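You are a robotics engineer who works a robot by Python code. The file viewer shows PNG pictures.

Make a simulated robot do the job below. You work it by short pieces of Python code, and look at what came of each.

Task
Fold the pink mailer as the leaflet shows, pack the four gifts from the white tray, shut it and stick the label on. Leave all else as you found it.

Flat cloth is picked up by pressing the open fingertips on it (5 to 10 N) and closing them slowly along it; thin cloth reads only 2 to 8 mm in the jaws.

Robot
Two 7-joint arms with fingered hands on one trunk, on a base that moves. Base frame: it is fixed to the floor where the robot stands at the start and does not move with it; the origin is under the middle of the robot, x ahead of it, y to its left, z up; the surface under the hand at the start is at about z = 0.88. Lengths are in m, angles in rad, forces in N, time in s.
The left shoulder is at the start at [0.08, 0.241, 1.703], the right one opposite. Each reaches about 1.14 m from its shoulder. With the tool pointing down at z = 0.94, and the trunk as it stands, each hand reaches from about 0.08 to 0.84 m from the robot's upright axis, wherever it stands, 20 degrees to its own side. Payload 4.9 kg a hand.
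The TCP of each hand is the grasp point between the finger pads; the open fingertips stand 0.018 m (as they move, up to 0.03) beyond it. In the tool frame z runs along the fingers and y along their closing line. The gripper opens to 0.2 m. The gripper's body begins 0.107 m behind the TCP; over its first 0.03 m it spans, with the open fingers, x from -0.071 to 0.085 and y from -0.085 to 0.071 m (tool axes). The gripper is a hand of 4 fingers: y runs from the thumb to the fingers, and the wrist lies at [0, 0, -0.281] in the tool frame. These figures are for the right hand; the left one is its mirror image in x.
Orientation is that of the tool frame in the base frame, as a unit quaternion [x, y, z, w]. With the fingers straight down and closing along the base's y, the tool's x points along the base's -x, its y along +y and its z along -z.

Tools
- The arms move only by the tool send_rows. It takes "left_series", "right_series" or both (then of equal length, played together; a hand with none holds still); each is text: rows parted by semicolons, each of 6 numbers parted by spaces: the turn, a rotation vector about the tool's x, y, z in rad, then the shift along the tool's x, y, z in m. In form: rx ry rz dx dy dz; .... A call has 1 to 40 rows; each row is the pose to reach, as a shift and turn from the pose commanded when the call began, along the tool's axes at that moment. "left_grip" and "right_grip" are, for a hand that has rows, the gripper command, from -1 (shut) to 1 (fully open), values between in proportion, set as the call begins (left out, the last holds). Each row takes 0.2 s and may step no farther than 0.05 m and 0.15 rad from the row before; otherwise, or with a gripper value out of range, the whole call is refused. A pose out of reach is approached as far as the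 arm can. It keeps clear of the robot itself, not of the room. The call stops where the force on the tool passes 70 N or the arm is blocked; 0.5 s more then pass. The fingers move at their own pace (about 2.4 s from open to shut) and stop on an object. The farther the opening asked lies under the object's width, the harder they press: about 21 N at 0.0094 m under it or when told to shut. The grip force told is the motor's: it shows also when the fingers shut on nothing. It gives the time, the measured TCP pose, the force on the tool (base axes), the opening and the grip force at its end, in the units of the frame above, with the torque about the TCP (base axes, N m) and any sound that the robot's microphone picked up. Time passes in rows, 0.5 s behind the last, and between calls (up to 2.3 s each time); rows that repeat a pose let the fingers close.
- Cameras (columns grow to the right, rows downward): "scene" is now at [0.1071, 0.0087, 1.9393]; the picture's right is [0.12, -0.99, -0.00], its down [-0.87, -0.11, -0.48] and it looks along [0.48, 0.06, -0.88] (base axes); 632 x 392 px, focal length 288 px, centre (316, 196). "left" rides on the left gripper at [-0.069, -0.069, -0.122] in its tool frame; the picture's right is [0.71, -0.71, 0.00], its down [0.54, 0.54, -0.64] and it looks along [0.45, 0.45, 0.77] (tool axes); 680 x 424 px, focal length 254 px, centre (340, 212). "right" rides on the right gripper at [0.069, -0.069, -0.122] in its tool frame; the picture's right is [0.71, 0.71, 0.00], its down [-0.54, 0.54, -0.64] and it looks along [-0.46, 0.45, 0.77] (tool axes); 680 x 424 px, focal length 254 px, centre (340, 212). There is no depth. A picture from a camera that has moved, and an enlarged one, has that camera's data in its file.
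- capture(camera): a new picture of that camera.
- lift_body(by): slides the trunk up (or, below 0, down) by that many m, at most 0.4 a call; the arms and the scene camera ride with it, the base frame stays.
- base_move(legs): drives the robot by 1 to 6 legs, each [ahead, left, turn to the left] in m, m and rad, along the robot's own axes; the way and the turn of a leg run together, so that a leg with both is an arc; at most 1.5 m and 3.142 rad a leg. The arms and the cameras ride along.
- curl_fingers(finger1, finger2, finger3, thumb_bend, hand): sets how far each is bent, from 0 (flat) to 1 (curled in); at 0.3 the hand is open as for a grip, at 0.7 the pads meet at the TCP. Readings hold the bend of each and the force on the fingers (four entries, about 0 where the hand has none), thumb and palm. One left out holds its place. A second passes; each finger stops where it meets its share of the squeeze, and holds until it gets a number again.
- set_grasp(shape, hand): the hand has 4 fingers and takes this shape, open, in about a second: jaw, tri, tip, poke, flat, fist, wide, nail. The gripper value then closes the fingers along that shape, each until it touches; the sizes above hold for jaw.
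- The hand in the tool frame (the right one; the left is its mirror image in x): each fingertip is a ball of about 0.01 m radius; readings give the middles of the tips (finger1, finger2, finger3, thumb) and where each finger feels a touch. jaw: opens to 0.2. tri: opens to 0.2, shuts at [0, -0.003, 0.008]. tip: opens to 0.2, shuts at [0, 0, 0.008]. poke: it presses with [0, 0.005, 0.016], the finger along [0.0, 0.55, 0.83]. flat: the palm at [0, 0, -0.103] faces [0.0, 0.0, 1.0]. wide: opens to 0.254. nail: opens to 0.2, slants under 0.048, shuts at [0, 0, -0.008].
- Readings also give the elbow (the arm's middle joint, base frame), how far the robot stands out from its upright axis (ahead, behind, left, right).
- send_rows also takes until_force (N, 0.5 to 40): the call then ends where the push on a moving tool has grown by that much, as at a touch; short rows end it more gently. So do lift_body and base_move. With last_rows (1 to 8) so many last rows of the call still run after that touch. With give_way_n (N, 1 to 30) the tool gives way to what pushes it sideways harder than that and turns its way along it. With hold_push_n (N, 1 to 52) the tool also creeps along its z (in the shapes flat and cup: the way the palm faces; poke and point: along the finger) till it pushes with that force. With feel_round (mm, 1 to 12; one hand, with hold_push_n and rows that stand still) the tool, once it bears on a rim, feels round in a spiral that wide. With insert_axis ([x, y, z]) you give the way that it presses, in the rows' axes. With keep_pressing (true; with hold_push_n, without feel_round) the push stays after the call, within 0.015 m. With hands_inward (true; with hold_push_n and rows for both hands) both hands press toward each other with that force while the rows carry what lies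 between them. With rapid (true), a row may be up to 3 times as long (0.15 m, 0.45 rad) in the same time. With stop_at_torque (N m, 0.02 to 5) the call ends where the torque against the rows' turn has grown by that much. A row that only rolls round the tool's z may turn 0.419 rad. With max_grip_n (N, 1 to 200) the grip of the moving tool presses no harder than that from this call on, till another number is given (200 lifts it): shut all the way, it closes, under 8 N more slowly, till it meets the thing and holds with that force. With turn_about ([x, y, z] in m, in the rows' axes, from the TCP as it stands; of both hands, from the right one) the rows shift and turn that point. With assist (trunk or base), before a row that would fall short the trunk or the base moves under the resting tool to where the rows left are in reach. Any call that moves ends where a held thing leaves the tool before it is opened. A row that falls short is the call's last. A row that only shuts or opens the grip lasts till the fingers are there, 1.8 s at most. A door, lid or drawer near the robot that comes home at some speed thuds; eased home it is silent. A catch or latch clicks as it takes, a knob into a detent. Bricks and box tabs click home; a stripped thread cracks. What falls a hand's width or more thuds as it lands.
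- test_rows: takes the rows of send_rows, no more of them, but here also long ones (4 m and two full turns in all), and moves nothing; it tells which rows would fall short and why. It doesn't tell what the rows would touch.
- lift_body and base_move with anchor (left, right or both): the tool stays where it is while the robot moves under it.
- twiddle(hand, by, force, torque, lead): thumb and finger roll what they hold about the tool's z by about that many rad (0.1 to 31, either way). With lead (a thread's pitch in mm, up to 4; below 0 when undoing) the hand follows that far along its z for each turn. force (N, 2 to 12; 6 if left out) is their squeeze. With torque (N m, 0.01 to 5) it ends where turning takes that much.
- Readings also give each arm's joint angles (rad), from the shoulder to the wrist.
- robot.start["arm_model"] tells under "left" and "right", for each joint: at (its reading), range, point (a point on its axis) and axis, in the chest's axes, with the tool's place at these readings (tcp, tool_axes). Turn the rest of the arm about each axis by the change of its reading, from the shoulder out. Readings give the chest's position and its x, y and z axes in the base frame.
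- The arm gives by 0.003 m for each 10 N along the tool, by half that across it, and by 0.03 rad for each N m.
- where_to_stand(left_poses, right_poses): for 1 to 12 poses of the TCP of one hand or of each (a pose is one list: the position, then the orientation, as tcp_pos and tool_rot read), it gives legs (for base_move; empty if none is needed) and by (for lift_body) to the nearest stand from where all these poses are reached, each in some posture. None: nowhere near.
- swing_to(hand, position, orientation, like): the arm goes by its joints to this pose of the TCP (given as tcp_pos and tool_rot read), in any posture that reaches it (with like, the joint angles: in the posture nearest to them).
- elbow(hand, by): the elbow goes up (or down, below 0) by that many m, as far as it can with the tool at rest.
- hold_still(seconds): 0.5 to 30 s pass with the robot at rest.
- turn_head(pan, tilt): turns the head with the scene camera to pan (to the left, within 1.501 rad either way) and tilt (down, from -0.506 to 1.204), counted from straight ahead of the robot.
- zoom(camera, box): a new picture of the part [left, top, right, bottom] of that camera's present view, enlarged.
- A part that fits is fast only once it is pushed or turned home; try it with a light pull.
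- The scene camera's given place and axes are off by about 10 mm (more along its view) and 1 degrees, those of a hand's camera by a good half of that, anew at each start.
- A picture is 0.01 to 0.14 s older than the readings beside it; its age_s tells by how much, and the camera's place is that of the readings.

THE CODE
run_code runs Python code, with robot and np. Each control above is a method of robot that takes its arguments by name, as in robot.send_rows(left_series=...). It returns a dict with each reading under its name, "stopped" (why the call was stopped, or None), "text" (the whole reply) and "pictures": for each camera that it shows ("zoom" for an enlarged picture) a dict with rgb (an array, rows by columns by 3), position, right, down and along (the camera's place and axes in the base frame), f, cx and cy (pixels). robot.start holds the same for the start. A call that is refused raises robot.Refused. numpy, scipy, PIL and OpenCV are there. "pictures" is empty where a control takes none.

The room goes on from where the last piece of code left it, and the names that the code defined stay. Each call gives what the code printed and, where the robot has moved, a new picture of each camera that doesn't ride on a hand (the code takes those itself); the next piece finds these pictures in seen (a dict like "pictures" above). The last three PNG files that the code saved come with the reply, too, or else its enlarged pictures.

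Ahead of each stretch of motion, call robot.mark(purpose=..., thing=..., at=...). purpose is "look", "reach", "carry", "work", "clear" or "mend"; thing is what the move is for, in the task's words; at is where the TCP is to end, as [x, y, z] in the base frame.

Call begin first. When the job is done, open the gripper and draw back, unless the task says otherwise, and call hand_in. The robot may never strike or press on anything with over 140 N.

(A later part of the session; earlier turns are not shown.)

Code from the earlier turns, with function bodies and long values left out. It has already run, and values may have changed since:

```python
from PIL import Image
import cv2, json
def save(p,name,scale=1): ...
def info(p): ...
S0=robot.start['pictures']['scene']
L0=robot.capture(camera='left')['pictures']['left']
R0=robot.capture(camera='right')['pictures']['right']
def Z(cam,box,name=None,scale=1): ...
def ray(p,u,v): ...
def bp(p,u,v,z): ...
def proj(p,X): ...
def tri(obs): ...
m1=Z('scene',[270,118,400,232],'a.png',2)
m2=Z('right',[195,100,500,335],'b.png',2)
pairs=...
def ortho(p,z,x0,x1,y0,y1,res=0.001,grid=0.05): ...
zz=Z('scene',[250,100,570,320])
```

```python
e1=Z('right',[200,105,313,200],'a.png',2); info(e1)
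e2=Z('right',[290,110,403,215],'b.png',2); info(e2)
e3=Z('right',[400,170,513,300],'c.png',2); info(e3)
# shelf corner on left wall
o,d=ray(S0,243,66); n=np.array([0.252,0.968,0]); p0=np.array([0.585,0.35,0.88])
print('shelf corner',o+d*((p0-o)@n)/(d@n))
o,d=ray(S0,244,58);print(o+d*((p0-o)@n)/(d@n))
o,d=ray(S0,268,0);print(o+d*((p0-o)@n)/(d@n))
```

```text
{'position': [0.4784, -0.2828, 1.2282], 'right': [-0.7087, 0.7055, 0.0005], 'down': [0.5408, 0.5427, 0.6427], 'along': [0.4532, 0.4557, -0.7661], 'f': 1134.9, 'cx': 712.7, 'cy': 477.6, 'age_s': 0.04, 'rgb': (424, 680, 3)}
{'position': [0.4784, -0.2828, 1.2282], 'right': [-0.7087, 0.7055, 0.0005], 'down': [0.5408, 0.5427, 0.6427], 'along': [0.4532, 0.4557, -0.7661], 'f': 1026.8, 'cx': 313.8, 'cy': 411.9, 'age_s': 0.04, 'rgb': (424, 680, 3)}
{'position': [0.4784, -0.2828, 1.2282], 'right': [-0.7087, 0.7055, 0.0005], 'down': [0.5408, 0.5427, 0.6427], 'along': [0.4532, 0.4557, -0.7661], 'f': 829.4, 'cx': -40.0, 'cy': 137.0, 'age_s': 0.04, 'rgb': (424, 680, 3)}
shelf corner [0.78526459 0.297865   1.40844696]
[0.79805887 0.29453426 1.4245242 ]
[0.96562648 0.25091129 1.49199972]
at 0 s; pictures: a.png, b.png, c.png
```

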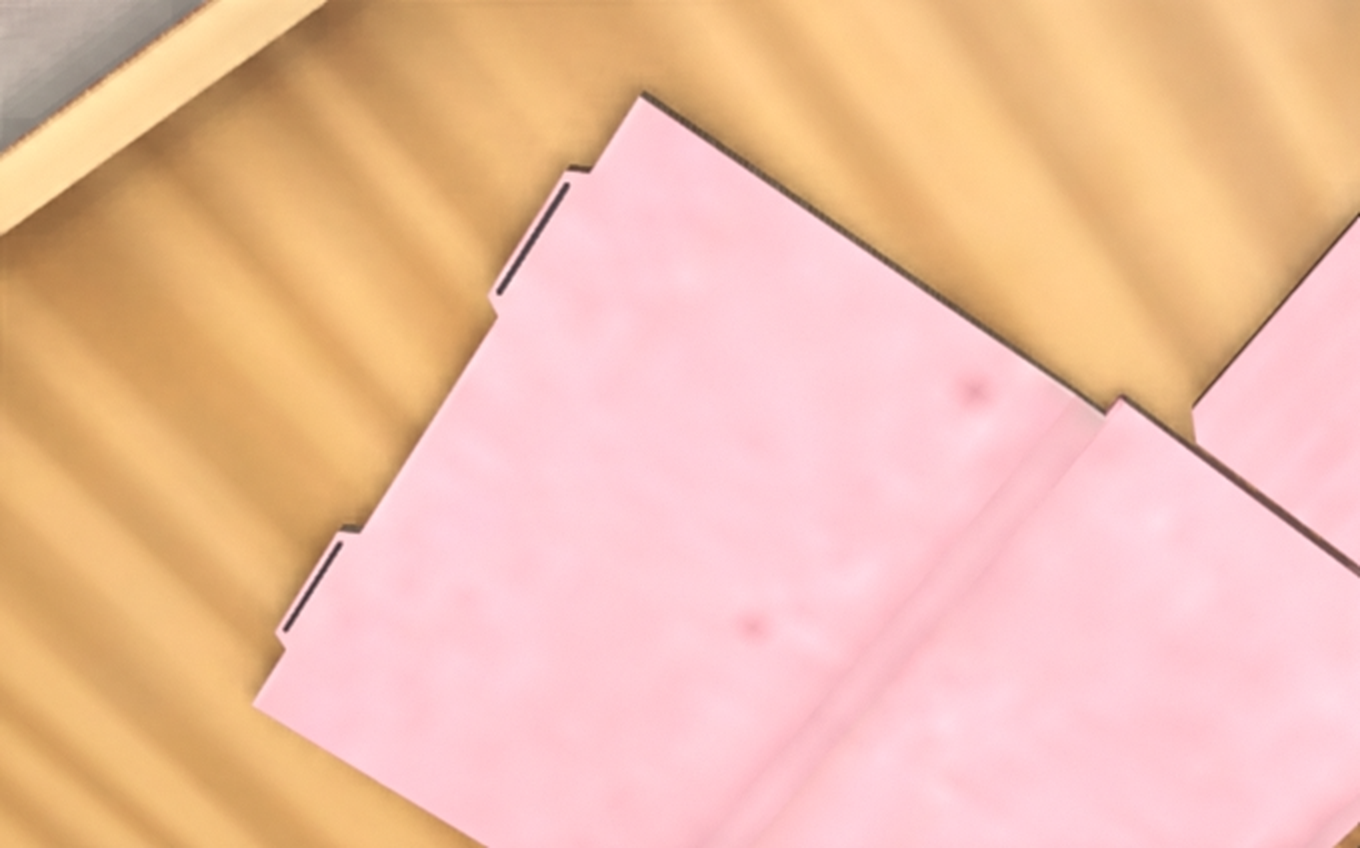

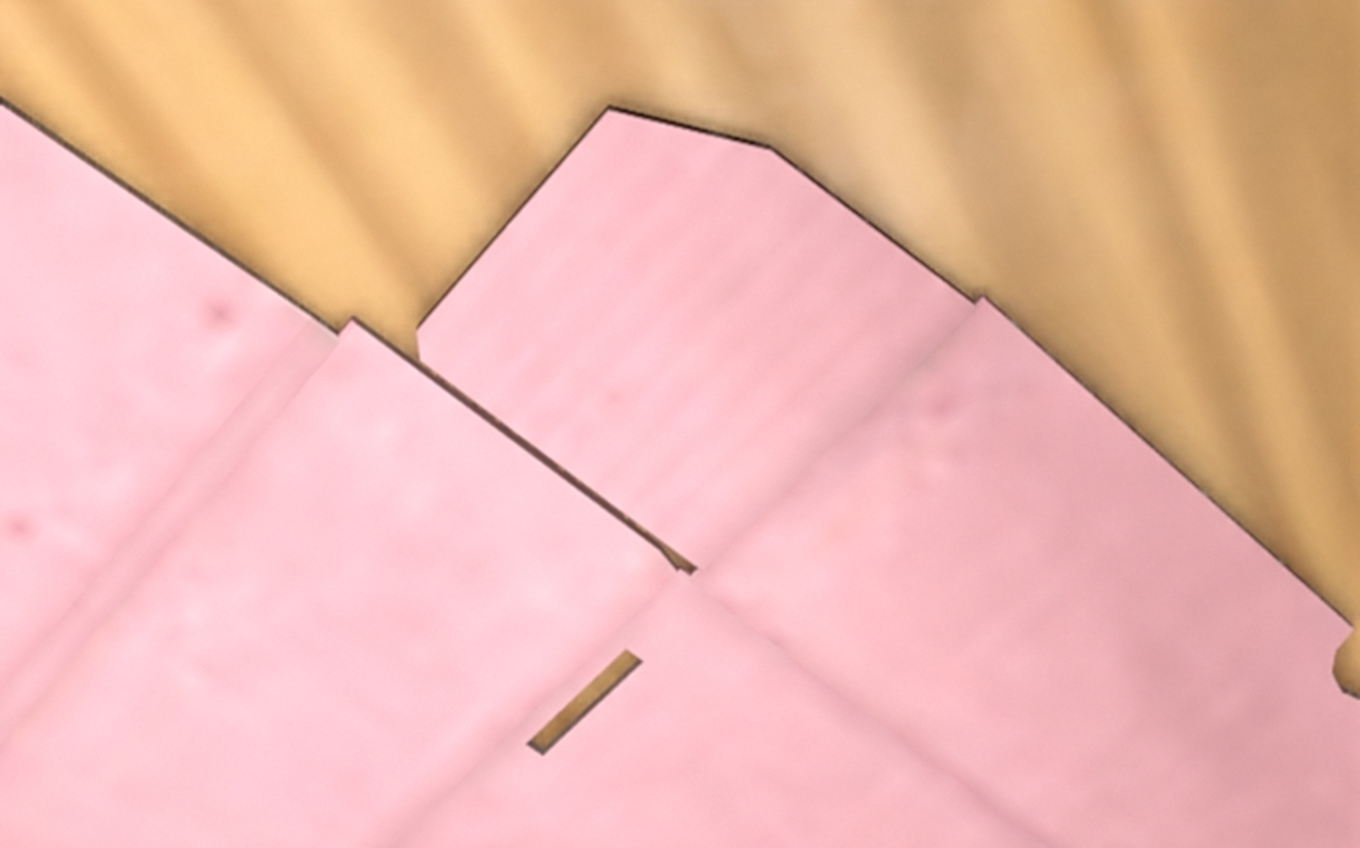

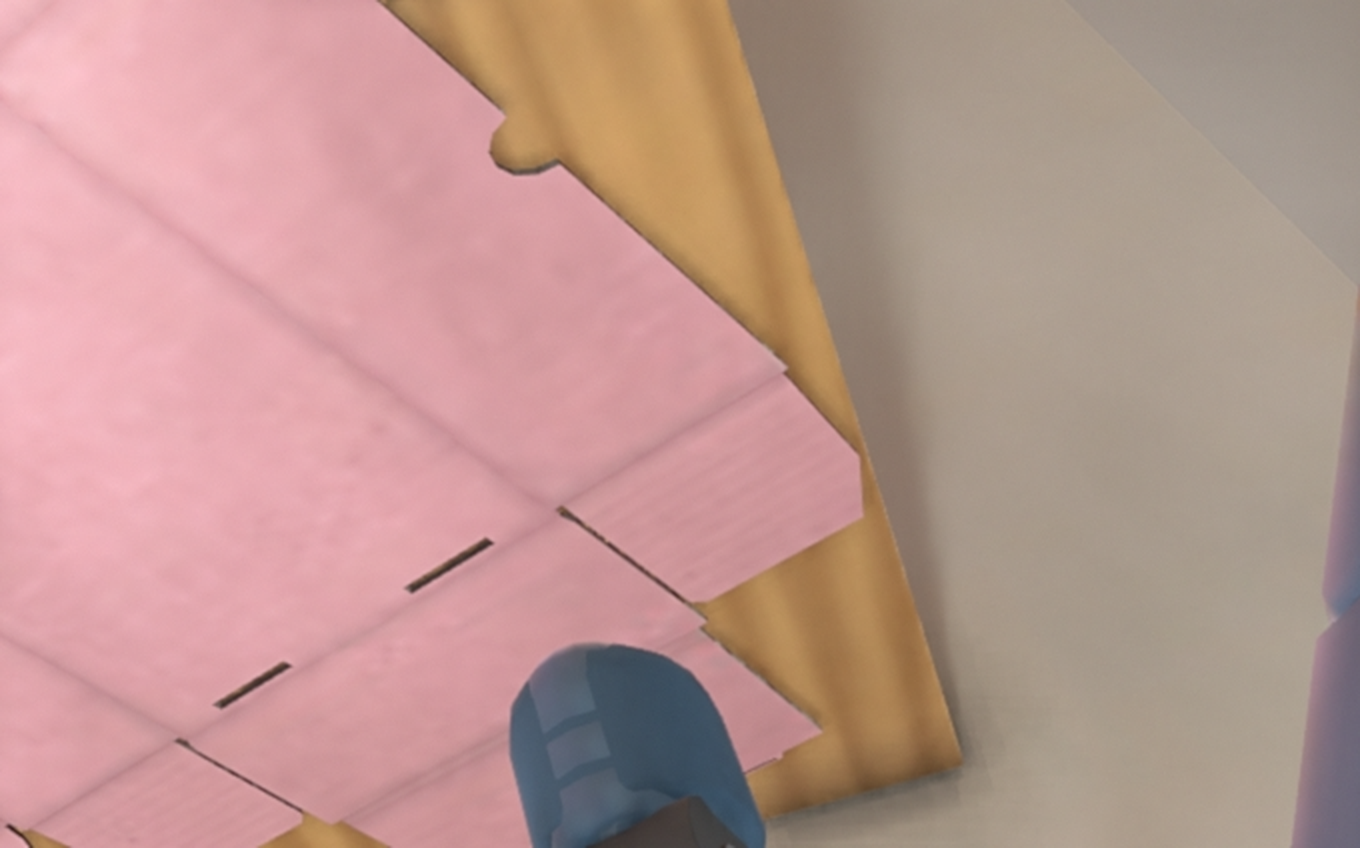

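```python
def mosaic(cam,base,z,org,ang,a0,a1,b0,b1,res=0.0005,tile=110,grid=0.02):
    # a: along the blank's ahead, b: to its left
    ea=np.array([np.cos(ang),np.sin(ang),0]);eb=np.array([-np.sin(ang),np.cos(ang),0])
    A,B=np.meshgrid(np.arange(a1,a0,-res),np.arange(b1,b0,-res),indexing='ij')
    P=np.array([org[0],org[1],z])+A[...,None]*ea+B[...,None]*eb
    uv=proj(base,P);H,W=base['rgb'].shape[:2]
    out=np.zeros(A.shape+(3,),np.uint8)
    th=int(tile*H/W)
    ok=(uv[...,0]>0)&(uv[...,0]<W)&(uv[...,1]>0)&(uv[...,1]<H)
    ti=(uv[...,0]//tile).astype(int);tj=(uv[...,1]//th).astype(int)
    for i,j in set(zip(ti[ok].tolist(),tj[ok].tolist())):
        m=ok&(ti==i)&(tj==j)
        p=Z(cam,[max(0,i*tile-3),max(0,j*th-3),min(W,i*tile+tile+3),min(H,j*th+th+3)])
        q=proj(p,P).astype(np.float32)
        im=cv2.remap(p['rgb'],q[...,0]-.5,q[...,1]-.5,cv2.INTER_CUBIC)
        out[m]=im[m]
    return out
def addgrid(im,a0,a1,b0,b1,res,grid=0.02):
    im=im.copy()
    As=np.arange(np.ceil(a0/grid)*grid,a1,grid);Bs=np.arange(np.ceil(b0/grid)*grid,b1,grid)
    for x in As:
        r=int(round((a1-x)/res)); cv2.putText(im,'%d'%round(x*1000),(2,r+4),0,0.4,(0,0,255),1)
        for y in Bs: cv2.circle(im,(int(round((b1-y)/res)),r),1,(0,120,0),-1)
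    for y in Bs:
        c=int(round((b1-y)/res)); cv2.putText(im,'%d'%round(y*1000),(c-15,12),0,0.4,(0,0,255),1)
    return im
ang0=np.radians(3.9)
MR=mosaic('right',R0,0.882,(0.699,0.0137),ang0,-0.2,0.42,-0.32,0.32)
Image.fromarray(addgrid(MR,-0.2,0.42,-0.32,0.32,0.0005)).save('a.png')
MS=mosaic('scene',S0,0.882,(0.711,0.0123),np.radians(3.3),-0.2,0.42,-0.32,0.32,tile=100)
Image.fromarray(addgrid(MS,-0.2,0.42,-0.32,0.32,0.0005)).save('b.png')
```

```text
at 0 s; pictures: a.png, b.png
```

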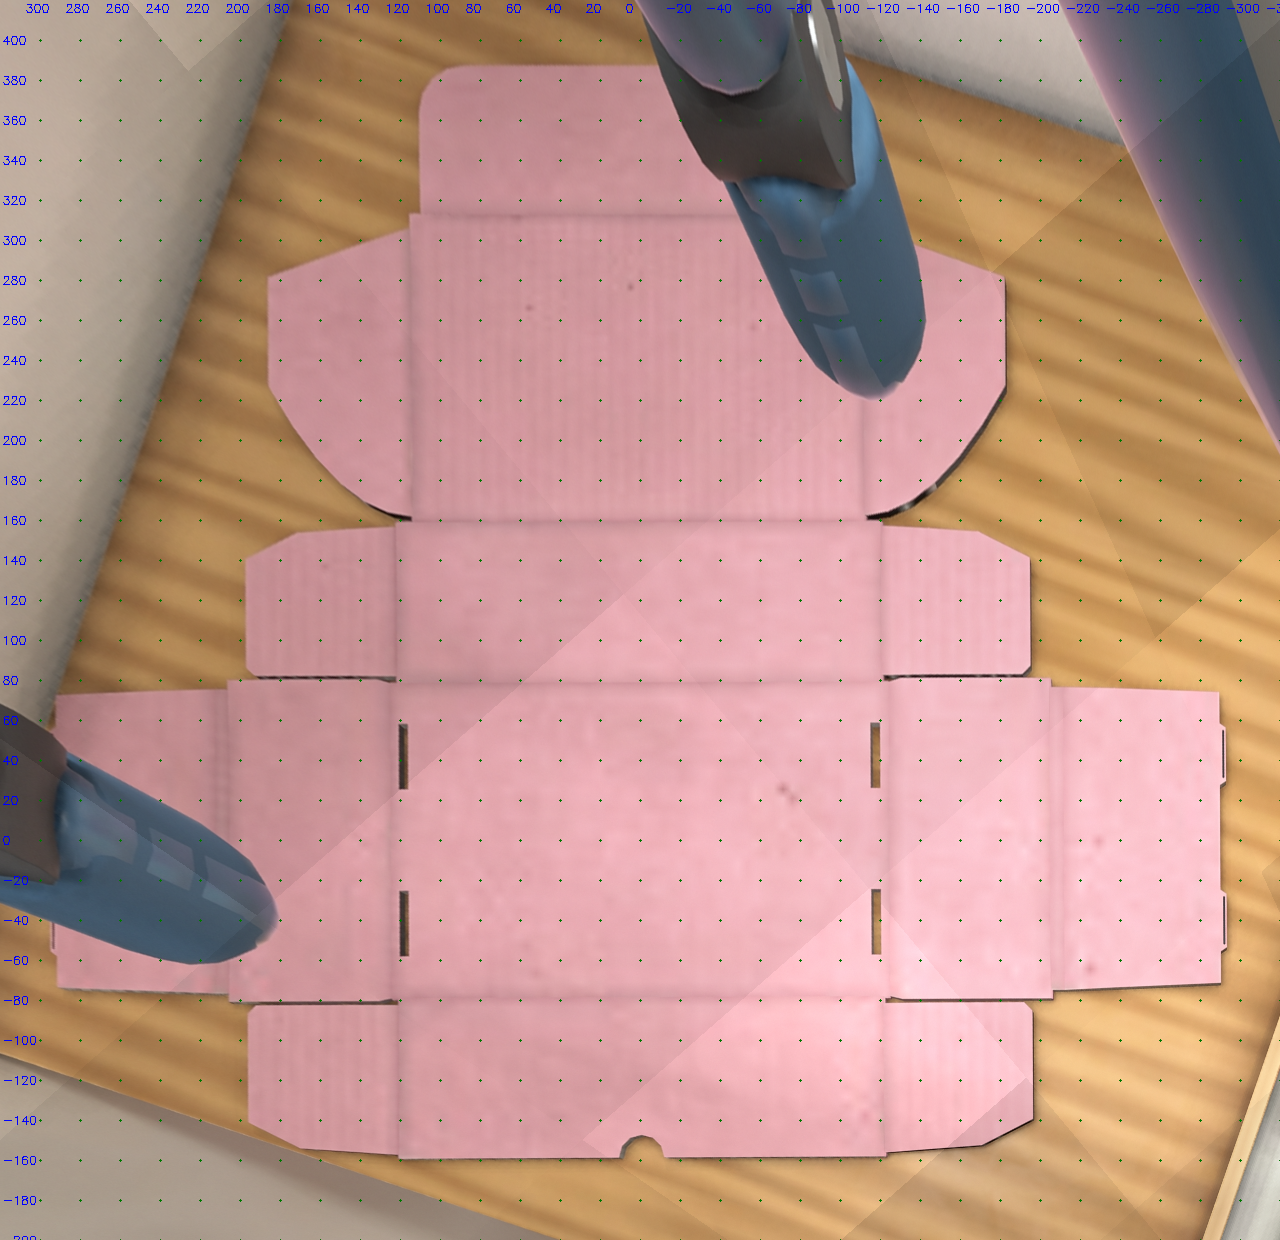

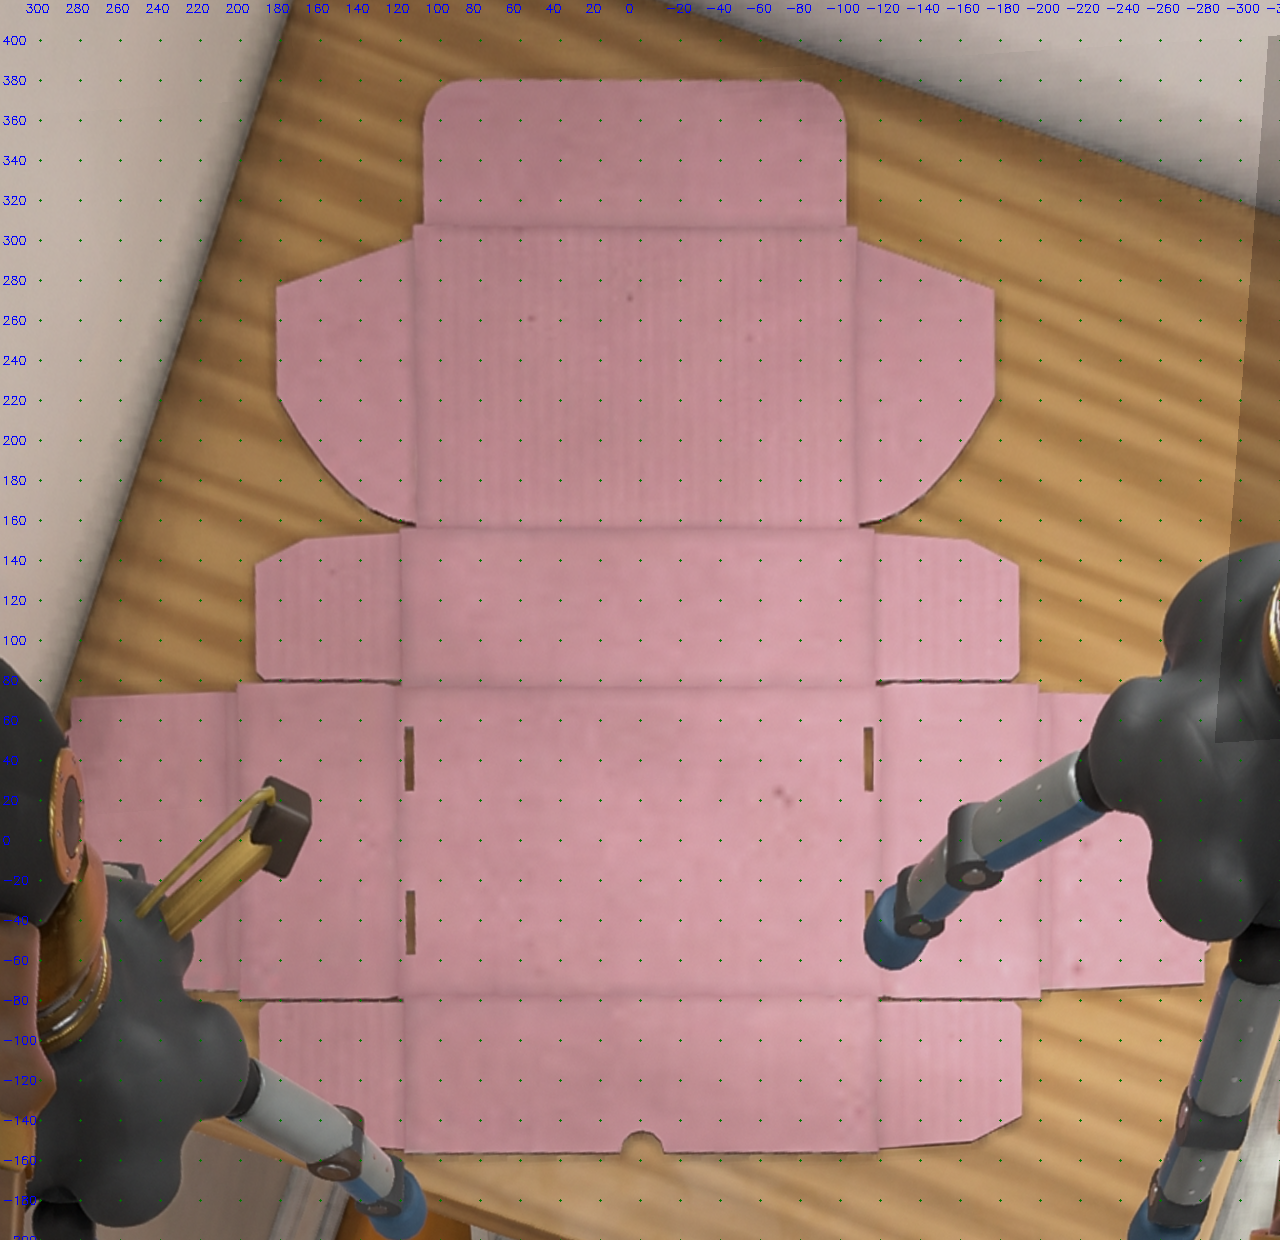

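```python
from scipy.spatial.transform import Rotation as Rot
st=robot.start
def toolcam(p,st,h):
    R=Rot.from_quat(st[h+'_tool_rot']).as_matrix();t=np.array(st[h+'_tcp_pos'])
    q=dict(p);q['position']=R.T@(np.array(p['position'])-t)
    for k in('right','down','along'):q[k]=R.T@np.array(p[k])
    return q
def rotcam(p,M):
    q=dict(p)
    for k in('position','right','down','along'):q[k]=M@np.array(p[k])
    return q
T=toolcam(R0,st,'right');info(T)
# image left: near finger = thumb(-y), far = finger3(-x); map far onto near by mirror (x,y)->(y,x)
Mx=np.array([[0,1,0],[1,0,0],[0,0,1.]])
for nm,(a,b) in {'dist':((290,110),(462,612)),'mid':((218,262),(440,722))}.items():
    print(nm,[ (ray(T,x/2,y/2)[1]).round(3) for x,y in (a,b)])
    for M in (np.array([[0,-1,0],[1,0,0],[0,0,1.]]),Mx):
        print(tri([(T,a[0]/2,a[1]/2),(rotcam(T,M),b[0]/2,b[1]/2)]))
im=R0['rgb'].copy()
im=cv2.resize(im,None,fx=2,fy=2)
for t in st['right_fingertips']:
    u=proj(T,t)*2;cv2.circle(im,(int(u[0]),int(u[1])),5,(255,0,0),-1);print(t,u)
Image.fromarray(im).save('a.png')
hz=Z('scene',[350,130,460,255],'b.png',2)
hz2=Z('scene',[225,160,325,270],'c.png',2)
```

```text
{'position': [0.0695, -0.0688, -0.122], 'right': [0.7087, 0.7055, -0.0005], 'down': [-0.5408, 0.5427, -0.6427], 'along': [-0.4532, 0.4557, 0.7661], 'f': 254.3, 'cx': 340.0, 'cy': 212.0, 'age_s': 0.04, 'rgb': (424, 680, 3)}
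dist [array([-0.472, -0.3  ,  0.829]), array([-0.833,  0.308,  0.46 ])]
(array([ 0.00834471, -0.10482889, -0.02368167]), [0.004474788305607497, 0.0044747883056075015])
(array([ 0.00342921, -0.11158658, -0.0165427 ]), [0.006314238220869561, 0.006314238220869549])
mid [array([-0.666, -0.258,  0.7  ]), array([-0.883,  0.352,  0.311])]
(array([ 0.00752833, -0.09146867, -0.0626025 ]), [0.003932432079772076, 0.003932432079772075])
(array([ 0.00177713, -0.09650296, -0.05836131]), [0.005892706754934821, 0.0058927067549348205])
[0.1087, 0.0004, 0.0078] [1023.84776485  122.69593129]
[-0.0001, 0.1087, 0.0084] [861.65190297 544.15230667]
[-0.1087, -0.0003, 0.0077] [492.21974707 544.77888067]
[-0.0005, -0.1099, 0.0077] [323.89231963 117.06366908]
at 0 s; pictures: a.png, b.png, c.png
```

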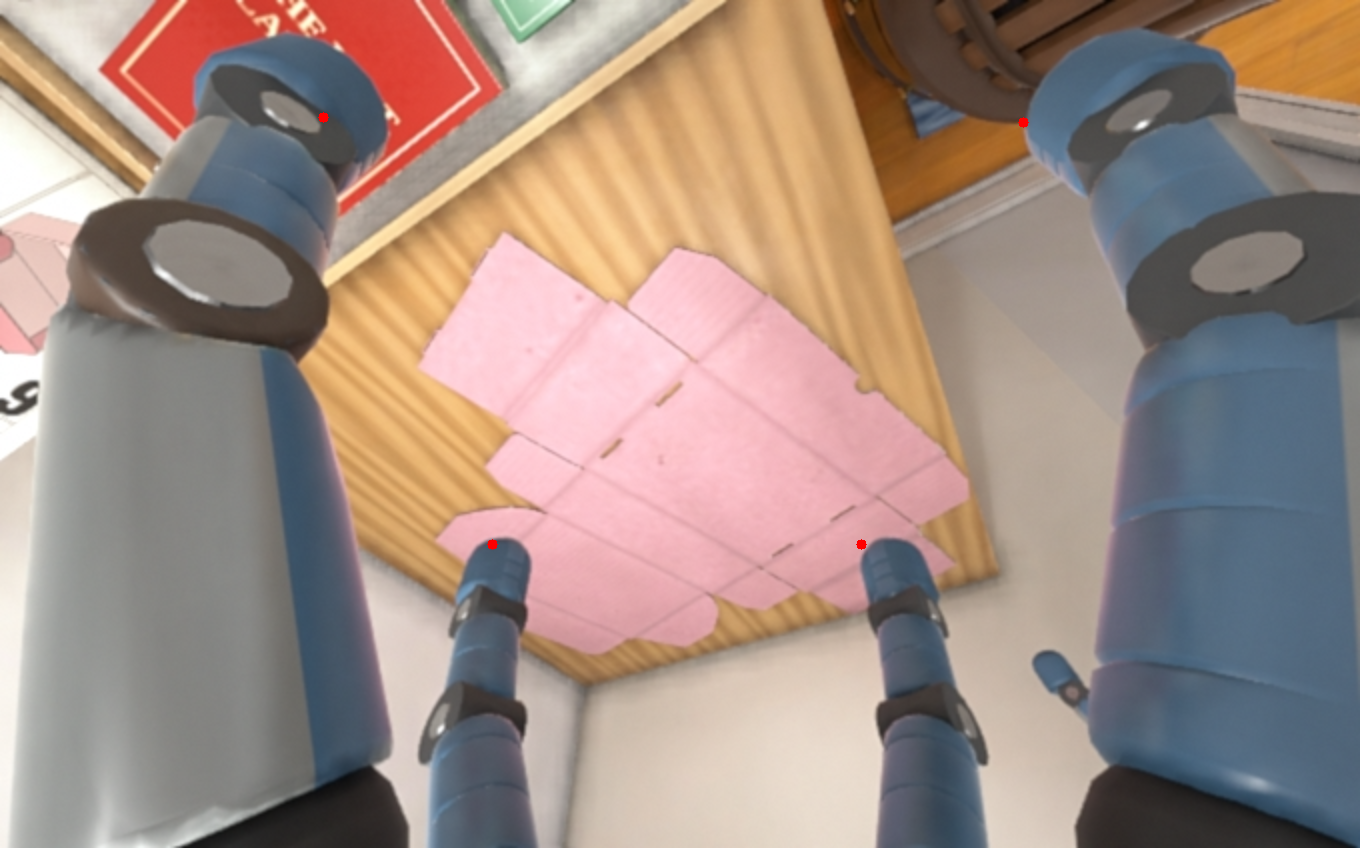

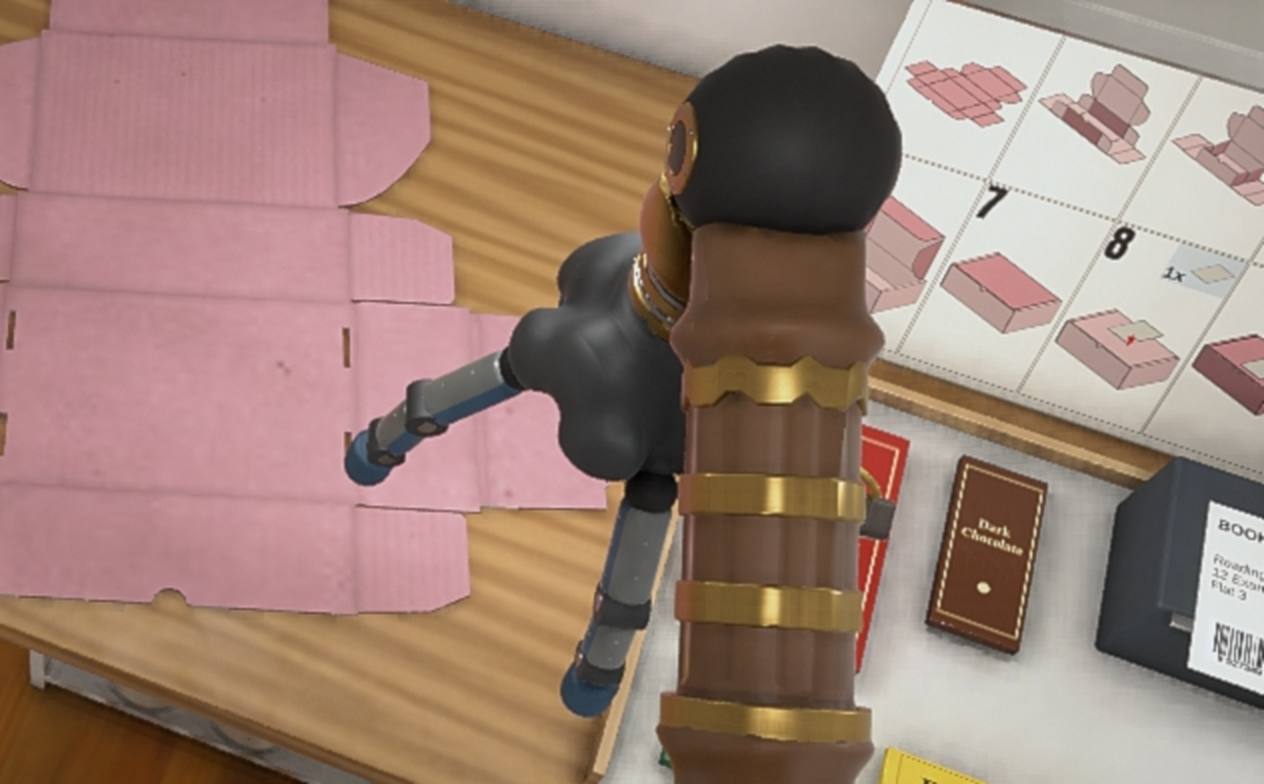

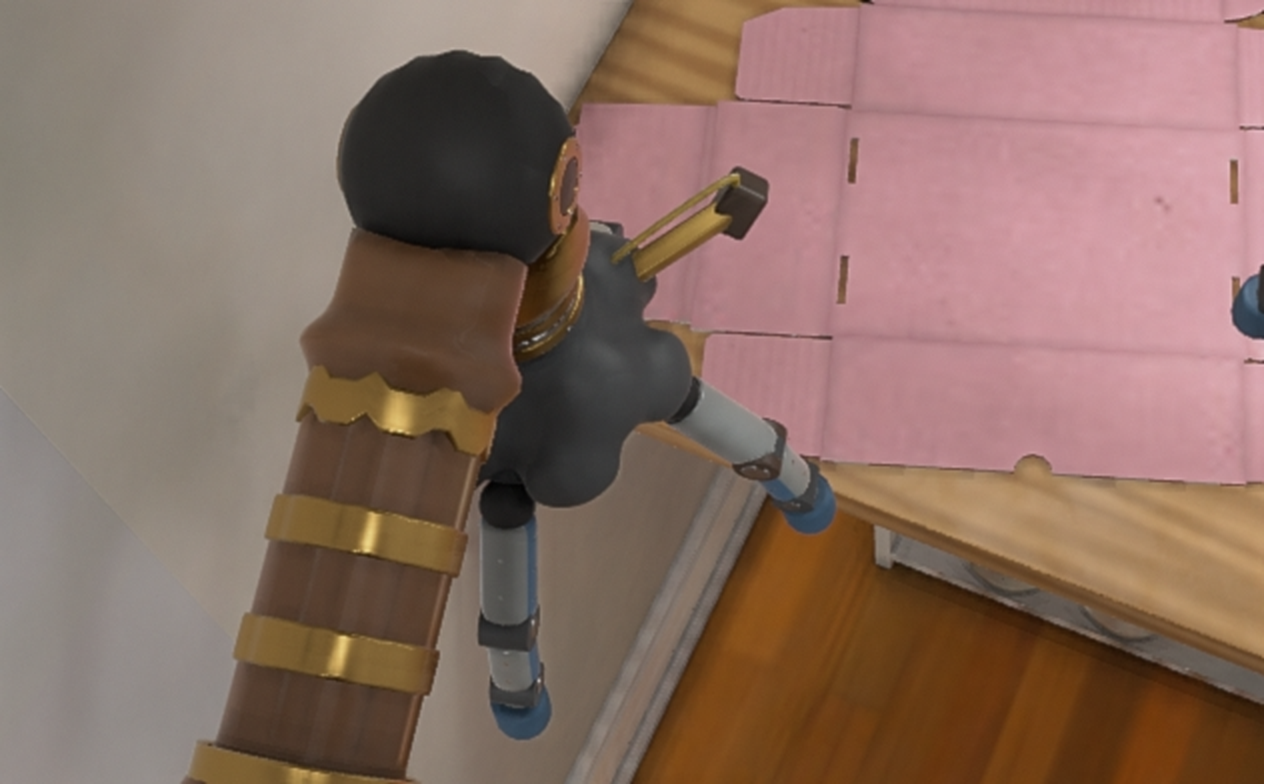

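```python
Image.fromarray(ortho(L0,0.0,-1.6,0.9,-1.0,1.2,res=0.0025,grid=0.2)).save('a.png')
AM=robot.start['arm_model']
def fk(h,q,full=False):
    m=AM[h];R=np.eye(3);t=np.zeros(3);pts=[];axs=[]
    for i in range(7):
        ax=np.array(m['axis'][i]);ax=ax/np.linalg.norm(ax);p=np.array(m['point'][i])
        pts.append(R@p+t);axs.append(R@ax)
        Ri=Rot.from_rotvec(ax*(q[i]-m['at'][i])).as_matrix()
        t=t+R@(p-Ri@p);R=R@Ri
    P=R@np.array(m['tcp'])+t;Q=R@np.array(m['tool_axes']).T
    return (P,Q,np.array(pts),np.array(axs)) if full else (P,Q)
def ik(h,P,Q,q0,it=60):
    rg=np.array(AM[h]['range']);q=np.array(q0,float);mid=rg.mean(1);hw=(rg[:,1]-rg[:,0])/2
    for k in range(it):
        p,R,pts,axs=fk(h,q,True)
        e=np.r_[P-p,0.3*Rot.from_matrix(Q@R.T).as_rotvec()]
        J=np.vstack([np.cross(axs,p-pts).T,0.3*axs.T])
        Jp=J.T@np.linalg.inv(J@J.T+1e-4*np.eye(6))
        x=(q-mid)/hw;g=-0.15*x**7
        dq=Jp@e+(np.eye(7)-Jp@J)@g*(k<it-8)
        dq*=min(1,0.3/(np.abs(dq).max()+1e-9))
        q=np.clip(q+dq,rg[:,0]+.02,rg[:,1]-.02)
    p,R,pts,axs=fk(h,q,True)
    return q,np.linalg.norm(P-p)+0.3*np.linalg.norm(Rot.from_matrix(Q@R.T).as_rotvec()),pts
# orientation from: azimuth of the wrist as seen from the tip (deg, 0=ahead, 90=left, 180=toward robot), tilt from vertical, azimuth of the camera when upright
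def ori(h,az,tilt,camaz,yaw=0.0):
    R=Rot.from_quat([0,1,0,0]).as_matrix()
    c0=-45 if h=='left' else -135
    R=Rot.from_euler('z',camaz-c0,degrees=True).as_matrix()@R
    a=np.radians(az);ax=np.array([-np.sin(a),np.cos(a),0])
    R=Rot.from_rotvec(ax*np.radians(tilt)).as_matrix()@R
    return Rot.from_euler('z',yaw).as_matrix()@R
# poses in (v, -u, z); robot at v=-D, u=0.48
tests=[('left','slide0',(0.145,-0.28,0.89),(180+18,40,198)),('left','slide1',(-0.03,-0.32,0.89),(180,40,180)),('left','P2',(0.07,-0.28,0.89),(180,55,180)),('left','P2b',(0.07,-0.26,0.89),(160,15,180)),
('right','back0',(0.16,-0.43,0.90),(-90,62,-90+90)),('right','back0b',(0.16,-0.43,0.90),(-90,62,90)),('right','back0c',(0.16,-0.43,0.90),(-90,62,180)),('right','back1',(0.11,-0.42,0.93),(-55,60,125)),('right','front0',(-0.09,-0.36,0.87),(200,57,155)),('right','side0',(-0.02,-0.52,0.87),(190,57,145)),('right','inner',(0.04,-0.42,0.9),(170,15,135))]
for D in (0.47,0.55,0.62):
  for zc in (1.70,1.58):
    print('D',D,'chest',zc)
    for h,nm,p,o in tests:
        P=np.array([p[0]+D,p[1]+0.48,p[2]-zc]);best=None
        for j7 in(-2,0,2):
            q0=np.array(AM[h]['at']);q0[6]=j7
            r=ik(h,P,ori(h,*o),q0)
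            if best is None or r[1]<best[1]-1e-3:best=r
        q,e,pts=best
        print('  ',h,nm,'%.3f'%e,q.round(2),'elbow',(pts[3]+[0,0,zc]).round(2),'wrist',(pts[5]+[0,0,zc]).round(2))
```

```text
D 0.47 chest 1.7
   left slide0 0.000 [ 0.3  -0.13 -0.47  1.42 -0.54 -0.73 -0.03] elbow [0.06 0.22 1.25] wrist [0.44 0.14 1.1 ]
   left slide1 0.000 [ 0.44 -0.57 -0.34  1.71 -0.09 -0.48 -0.93] elbow [-0.11  0.14  1.3 ] wrist [0.26 0.16 1.1 ]
   left P2 0.000 [ 0.41 -0.39 -0.3   1.48  0.3  -0.17 -1.25] elbow [-0.04  0.18  1.27] wrist [0.31 0.2  1.05]
   left P2b 0.000 [ 0.19 -0.12 -0.16  1.56  0.08 -1.21 -0.84] elbow [0.07 0.23 1.25] wrist [0.47 0.24 1.16]
   right back0 0.008 [-0.12  0.65  0.66  0.1   0.66 -1.19  1.59] elbow [ 0.38 -0.23  1.37] wrist [ 0.63 -0.2   1.04]
   right back0b 0.008 [-0.13  0.66  0.77  0.1   0.55 -1.2   0.01] elbow [ 0.37 -0.23  1.36] wrist [ 0.63 -0.2   1.04]
   right back0c 0.007 [-0.15  0.56  0.31  0.29  0.99 -1.23 -1.45] elbow [ 0.35 -0.21  1.34] wrist [ 0.63 -0.2   1.04]
   right back1 0.045 [-0.16  0.76 -0.21  0.07  1.09 -1.49 -0.04] elbow [ 0.41 -0.18  1.41] wrist [ 0.69 -0.14  1.1 ]
   right front0 0.000 [ 0.52 -0.59 -0.73  1.29  0.16  0.13 -0.6 ] elbow [-0.1  -0.11  1.31] wrist [0.16 0.04 1.02]
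   right side0 0.000 [ 0.37 -0.51 -0.47  1.4   0.47  0.04 -0.73] elbow [-0.09 -0.16  1.29] wrist [ 0.22 -0.08  1.02]
   right inner 0.000 [-0.36  0.08 -0.39  1.39 -0.18 -1.31  0.78] elbow [ 0.14 -0.2   1.26] wrist [0.44 0.07 1.17]
D 0.47 chest 1.58
   left slide0 0.000 [ 0.24 -0.19 -0.41  1.77 -0.43 -0.99 -0.21] elbow [0.04 0.21 1.13] wrist [0.44 0.14 1.1 ]
   left slide1 0.000 [ 0.33 -0.65 -0.32  2.06 -0.16 -0.74 -0.85] elbow [-0.14  0.15  1.2 ] wrist [0.26 0.16 1.1 ]
   left P2 0.000 [ 0.43 -0.51 -0.31  1.86  0.11 -0.44 -1.11] elbow [-0.08  0.15  1.17] wrist [0.31 0.2  1.05]
   left P2b 0.000 [ 0.18 -0.14 -0.15  1.87  0.08 -1.5  -0.82] elbow [0.06 0.23 1.13] wrist [0.47 0.24 1.16]
   right back0 0.000 [-0.43  0.3   0.52  1.08  0.93 -1.5   2.14] elbow [ 0.24 -0.19  1.16] wrist [ 0.63 -0.2   1.03]
   right back0b 0.000 [-0.49  0.31  0.61  1.08  0.9  -1.51  0.56] elbow [ 0.24 -0.18  1.17] wrist [ 0.63 -0.2   1.03]
   right back0c 0.000 [-0.2   0.28  0.18  1.08  1.05 -1.43 -0.96] elbow [ 0.24 -0.22  1.16] wrist [ 0.63 -0.2   1.03]
   right back1 0.000 [-0.23  0.54  0.17  0.78  0.82 -1.84  0.29] elbow [ 0.33 -0.19  1.22] wrist [ 0.72 -0.14  1.07]
   right front0 0.000 [ 0.47 -0.78 -0.68  1.7  -0.17 -0.12 -0.37] elbow [-0.17 -0.08  1.24] wrist [0.16 0.04 1.02]
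   right side0 0.000 [ 0.44 -0.69 -0.47  1.81  0.14 -0.22 -0.51] elbow [-0.15 -0.12  1.21] wrist [ 0.22 -0.08  1.02]
   right inner 0.000 [-0.38  0.06 -0.35  1.7  -0.18 -1.59  0.71] elbow [ 0.13 -0.2   1.14] wrist [0.44 0.07 1.17]
D 0.55 chest 1.7
   left slide0 0.000 [ 0.09  0.07 -0.34  1.23 -0.5  -0.74  0.05] elbow [0.15 0.23 1.26] wrist [0.52 0.14 1.1 ]
   left slide1 0.000 [ 0.4  -0.39 -0.4   1.61 -0.18 -0.56 -0.75] elbow [-0.04  0.17  1.27] wrist [0.34 0.16 1.1 ]
   left P2 0.000 [ 0.53 -0.23 -0.46  1.35  0.03 -0.19 -0.95] elbow [0.03 0.19 1.26] wrist [0.39 0.2  1.05]
   left P2b 0.000 [ 0.13  0.07 -0.13  1.37  0.1  -1.19 -0.81] elbow [0.15 0.24 1.26] wrist [0.55 0.24 1.16]
   right back0 0.061 [-0.1   0.67  0.12  0.18  1.12 -1.15  1.72] elbow [ 0.39 -0.21  1.38] wrist [ 0.67 -0.19  1.07]
   right back0b 0.066 [-0.1   0.73 -0.14  0.05  1.41 -1.15  0.09] elbow [ 0.4  -0.2   1.39] wrist [ 0.66 -0.18  1.07]
   right back0c 0.064 [-0.13  0.69  0.5   0.17  0.76 -1.21 -1.46] elbow [ 0.39 -0.22  1.38] wrist [ 0.67 -0.2   1.08]
   right back1 0.107 [-0.15  0.83 -0.15  0.05  1.01 -1.5  -0.01] elbow [ 0.43 -0.18  1.43] wrist [ 0.72 -0.14  1.14]
   right front0 0.000 [ 0.72 -0.5  -0.87  1.23 -0.09  0.05 -0.36] elbow [-0.05 -0.09  1.29] wrist [0.24 0.04 1.02]
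   right side0 0.000 [ 0.58 -0.39 -0.63  1.32  0.19 -0.03 -0.47] elbow [-0.03 -0.14  1.27] wrist [ 0.3  -0.08  1.02]
   right inner 0.000 [-0.44  0.23 -0.23  1.19 -0.15 -1.25  0.71] elbow [ 0.2  -0.17  1.27] wrist [0.52 0.07 1.17]
D 0.55 chest 1.58
   left slide0 0.000 [ 0.1   0.   -0.32  1.6  -0.39 -1.01 -0.15] elbow [0.12 0.23 1.13] wrist [0.52 0.14 1.1 ]
   left slide1 0.000 [ 0.3  -0.45 -0.36  1.96 -0.18 -0.84 -0.74] elbow [-0.07  0.18  1.16] wrist [0.34 0.16 1.1 ]
   left P2 0.000 [ 0.4  -0.32 -0.36  1.74 -0.03 -0.49 -0.88] elbow [-0.01  0.19  1.14] wrist [0.39 0.2  1.05]
   left P2b 0.000 [ 0.13  0.04 -0.12  1.69  0.09 -1.49 -0.78] elbow [0.14 0.24 1.14] wrist [0.55 0.24 1.16]
   right back0 0.000 [-0.31  0.57  0.6   0.67  0.75 -1.46  1.98] elbow [ 0.34 -0.18  1.22] wrist [ 0.71 -0.2   1.03]
   right back0b 0.000 [-0.33  0.59  0.68  0.67  0.69 -1.47  0.39] elbow [ 0.34 -0.18  1.23] wrist [ 0.71 -0.2   1.03]
   right back0c 0.000 [-0.18  0.54  0.26  0.67  0.97 -1.4  -1.11] elbow [ 0.34 -0.2   1.22] wrist [ 0.71 -0.2   1.03]
   right back1 0.031 [-0.14  0.9   0.08  0.13  0.79 -1.64  0.08] elbow [ 0.45 -0.19  1.34] wrist [ 0.78 -0.14  1.09]
   right front0 0.000 [ 0.52 -0.61 -0.79  1.65 -0.37 -0.23 -0.09] elbow [-0.11 -0.1   1.2 ] wrist [0.24 0.04 1.02]
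   right side0 0.000 [ 0.48 -0.52 -0.57  1.73 -0.08 -0.3  -0.24] elbow [-0.08 -0.13  1.18] wrist [ 0.3  -0.08  1.02]
   right inner 0.000 [-0.45  0.2  -0.2   1.52 -0.15 -1.54  0.64] elbow [ 0.19 -0.18  1.15] wrist [0.52 0.07 1.17]
D 0.62 chest 1.7
   left slide0 0.000 [-0.03  0.25 -0.22  1.   -0.49 -0.69  0.08] elbow [0.22 0.23 1.28] wrist [0.59 0.14 1.1 ]
   left slide1 0.000 [ 0.29 -0.21 -0.39  1.5  -0.22 -0.61 -0.59] elbow [0.03 0.21 1.26] wrist [0.41 0.16 1.1 ]
   left P2 0.000 [ 0.4  -0.05 -0.47  1.21 -0.33 -0.22 -0.44] elbow [0.1  0.23 1.25] wrist [0.46 0.2  1.05]
   left P2b 0.000 [ 0.08  0.24 -0.09  1.15  0.12 -1.14 -0.8 ] elbow [0.22 0.25 1.28] wrist [0.62 0.24 1.16]
   right back0 0.120 [-0.1   0.75  0.26  0.14  0.93 -1.2   1.74] elbow [ 0.41 -0.22  1.4 ] wrist [ 0.7  -0.19  1.11]
   right back0b 0.120 [-0.09  0.62 -0.15  0.39  1.31 -1.18  0.33] elbow [ 0.37 -0.21  1.36] wrist [ 0.69 -0.16  1.11]
   right back0c 0.121 [-0.1   0.64 -0.05  0.35  1.21 -1.21 -1.26] elbow [ 0.37 -0.21  1.37] wrist [ 0.7  -0.17  1.11]
   right back1 0.165 [-0.1   0.71 -0.15  0.41  0.96 -1.61  0.18] elbow [ 0.4  -0.2   1.39] wrist [ 0.74 -0.15  1.17]
   right front0 0.000 [ 0.95 -0.42 -1.08  1.14 -0.4   0.01 -0.04] elbow [ 0.01 -0.09  1.28] wrist [0.31 0.04 1.02]
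   right side0 0.000 [ 0.84 -0.28 -0.9   1.21 -0.14 -0.06 -0.11] elbow [ 0.04 -0.15  1.26] wrist [ 0.37 -0.08  1.02]
   right inner 0.000 [-0.48  0.39 -0.11  0.96 -0.15 -1.16  0.64] elbow [ 0.26 -0.14  1.3 ] wrist [0.59 0.07 1.17]
D 0.62 chest 1.58
   left slide0 0.000 [ 0.01  0.16 -0.23  1.41 -0.37 -0.98 -0.13] elbow [0.19 0.23 1.15] wrist [0.59 0.14 1.1 ]
   left slide1 0.000 [ 0.22 -0.27 -0.35  1.84 -0.18 -0.9  -0.65] elbow [-0.    0.21  1.14] wrist [0.41 0.16 1.1 ]
   left P2 0.000 [ 0.29 -0.15 -0.33  1.61 -0.12 -0.52 -0.7 ] elbow [0.05 0.22 1.13] wrist [0.46 0.2  1.05]
   left P2b 0.000 [ 0.08  0.2  -0.09  1.49  0.11 -1.45 -0.78] elbow [0.21 0.25 1.15] wrist [0.62 0.24 1.16]
   right back0 0.037 [-0.07  0.88  0.23  0.05  0.95 -1.24  1.8 ] elbow [ 0.45 -0.22  1.33] wrist [ 0.76 -0.2   1.05]
   right back0b 0.034 [-0.09  0.85  0.33  0.14  0.86 -1.27  0.26] elbow [ 0.44 -0.22  1.31] wrist [ 0.76 -0.2   1.05]
   right back0c 0.032 [-0.11  0.83  0.42  0.18  0.78 -1.28 -1.3 ] elbow [ 0.43 -0.22  1.31] wrist [ 0.76 -0.2   1.05]
   right back1 0.097 [-0.13  0.94  0.16  0.12  0.67 -1.66  0.09] elbow [ 0.46 -0.2   1.35] wrist [ 0.8  -0.16  1.12]
   right front0 0.000 [ 0.48 -0.39 -0.9   1.57 -0.57 -0.35  0.3 ] elbow [-0.04 -0.14  1.16] wrist [0.31 0.04 1.02]
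   right side0 0.000 [ 0.43 -0.33 -0.62  1.63 -0.28 -0.37  0.09] elbow [-0.02 -0.17  1.15] wrist [ 0.37 -0.08  1.02]
   right inner 0.000 [-0.49  0.33 -0.09  1.33 -0.15 -1.48  0.57] elbow [ 0.24 -0.15  1.17] wrist [0.59 0.07 1.17]
at 0 s; pictures: a.png
```

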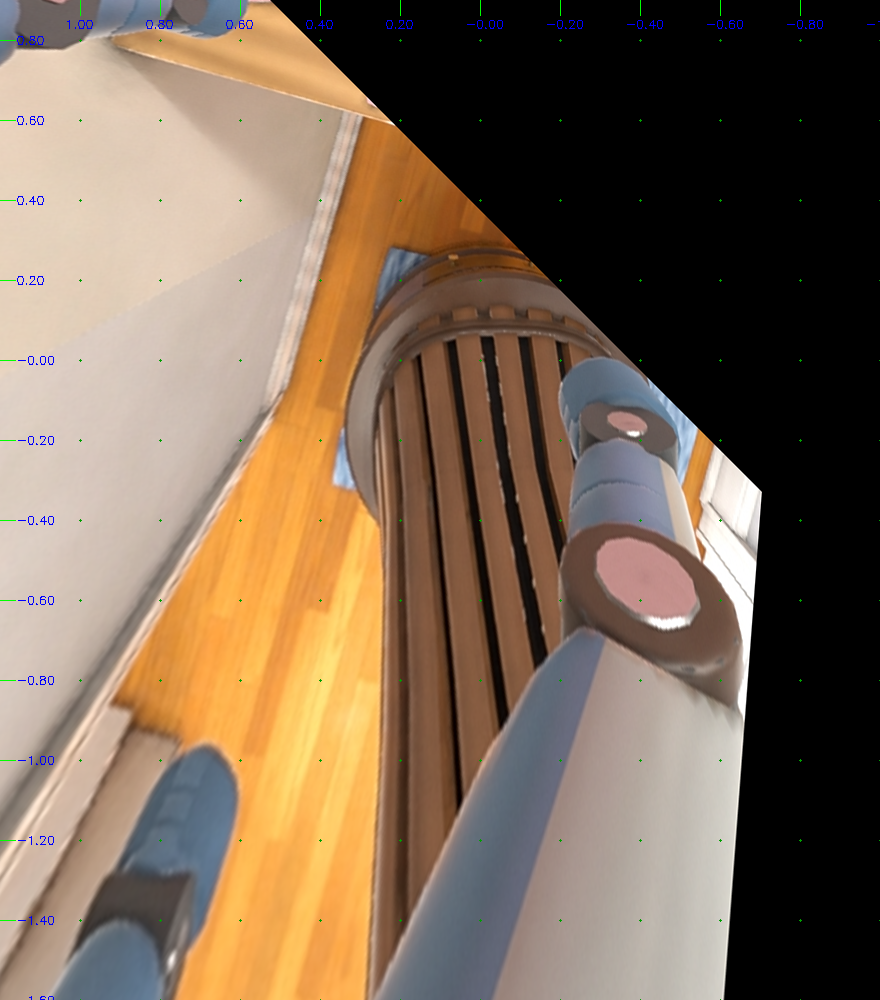

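```python
from scipy.spatial.transform import Slerp
last=dict(robot.start)
cmd={}
def meas(h,r=None):
    r=r or last
    return np.array(r[h+'_tcp_pos'],float),Rot.from_quat(r[h+'_tool_rot']).as_matrix()
for h in('left','right'):cmd[h]=meas(h)
def upd(r):
    for k,v in r.items():
        if k not in('pictures',):last[k]=v
    return r
def tips(h):
    p,R=meas(h);return p+np.array(last[h+'_fingertips'])@R.T
def show(r,hs=('left','right')):
    print('t',r.get('time'),'stopped:',r['stopped'])
    for l in r['text'].split('\n'):
        if not l.startswith(('left_','right_','time','trunk','robot x','stands','chest','head')):print('  |',l)
    for h in hs:
        print(' ',h,'tcp',r[h+'_tcp_pos'],'F',r[h+'_force'],'M',r[h+'_moment'],'w',r[h+'_grip_width'],'ff',r[h+'_finger forces'],'q',r[h+'_joint angles'],'elb',r[h+'_elbow'],'dcmd',((meas(h,r)[0]-cmd[h][0])*1000).round(1))
def dist(A,B,vs,ws):
    return max(np.linalg.norm(B[0]-A[0])/vs,np.linalg.norm(Rot.from_matrix(A[1].T@B[1]).as_rotvec())/ws)
def lerp(A,B,s):
    rv=Rot.from_matrix(A[1].T@B[1]).as_rotvec()
    return A[0]+(B[0]-A[0])*s,A[1]@Rot.from_rotvec(rv*s).as_matrix()
def path(start,wps,vs=0.03,ws=0.11,n=None,smooth=0,ease=True):
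    # resample a polyline of poses into rows; smooth rounds its corners
    P=[start]+list(wps);d=np.array([dist(P[i],P[i+1],vs,ws) for i in range(len(P)-1)])+1e-9
    c=np.r_[0,np.cumsum(d)];N=n or max(1,int(np.ceil(c[-1]+(1.2 if ease and c[-1]>2 else 0))))
    w=np.ones(N)
    if ease and N>3:w[0]=w[-1]=0.45
    s=np.cumsum(w)/w.sum()*c[-1];out=[]
    for x in s:
        i=min(np.searchsorted(c,x,side='right')-1,len(d)-1);out.append(lerp(P[i],P[i+1],min(1,(x-c[i])/d[i])))
    for k in range(smooth):
        Q=[start]+out;o2=[]
        for i in range(1,len(Q)-1):o2.append(lerp(Q[i],lerp(Q[i-1],Q[i+1],0.5),0.5))
        out=o2+[out[-1]]
    return out
def rows(h,poses):
    p0,R0_=cmd[h]
    return '; '.join(' '.join('%.5f'%x for x in np.r_[Rot.from_matrix(R0_.T@R).as_rotvec(),R0_.T@(p-p0)]) for p,R in poses)
def test(**kw):
    r=robot.test_rows(**{h+'_series':rows(h,v) for h,v in kw.items()});print(r['text'][:900]);return r
def send(left=None,right=None,quiet=False,**kw):
    P={h:v for h,v in(('left',left),('right',right)) if v}
    n=max(len(v) for v in P.values())
    for h in P:P[h]=list(P[h])+[P[h][-1]]*(n-len(P[h]))
    r=upd(robot.send_rows(**{h+'_series':rows(h,v) for h,v in P.items()},**kw))
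    for h in P:
        cmd[h]=P[h][-1] if (r['stopped'] is None and 'hold_push_n' not in kw) else meas(h,r)
    if not quiet:show(r,list(P))
    return r
def sync(h):cmd[h]=meas(h)
def mark(pu,th,at):robot.mark(purpose=pu,thing=th,at=[round(float(x),3) for x in at])
def Rz(a):return Rot.from_euler('z',a).as_matrix()
class Fr:
    def __init__(s,x,y,z,yaw):s.o=np.array([x,y,z],float);s.yaw=yaw;s.R=Rz(yaw)
    def w(s,a,b=None,h=None):return s.o+(np.array([a,b,h]) if b is not None else np.asarray(a))@s.R.T
    def l(s,P):return (np.asarray(P)-s.o)@s.R
    def pose(s,hand,p,az,tilt,camaz,t=(0,0,0)):
        R=ori(hand,az,tilt,camaz,s.yaw);return s.w(np.array(p,float))-R@np.array(t,float),R
DESK=Fr(0.585,0.352,0.884,np.radians(-14.3))
B=Fr(0.703,0.013,0.886,np.radians(3.7))
print(DESK.l(B.o))
# the two lower tips of the left hand (thumb and finger1), opening 0.1
t2=np.array([-0.03,-0.03,0.019])
hov=B.pose('left',(-0.061,0,0.045),180,40,180,t2)
pl=path(cmd['left'],[hov],0.03,0.135);print(len(pl),hov[0])
test(left=pl)
B1=Fr(*DESK.w(0.031,-0.32,0.002),DESK.yaw)
test(left=pl+[B.pose('left',(-0.061,0,0.01),180,40,180,t2),B1.pose('left',(-0.061,0,0.0),180,40,180,t2)])
```

```text
[ 0.19807652 -0.29935045  0.002     ]
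19 [0.66237241 0.01037273 0.97282601]
every row is in reach
left fingertips at the last pose, as now bent (base frame): [[0.612, -0.071, 0.919], [0.731, -0.063, 1.019], [0.721, 0.092, 1.019], [0.602, 0.084, 0.918]]
every row is in reach
left fingertips at the last pose, as now bent (base frame): [[0.424, -0.018, 0.873], [0.539, -0.047, 0.974], [0.578, 0.103, 0.973], [0.462, 0.133, 0.873]]
at 0 s; pictures: scene
```

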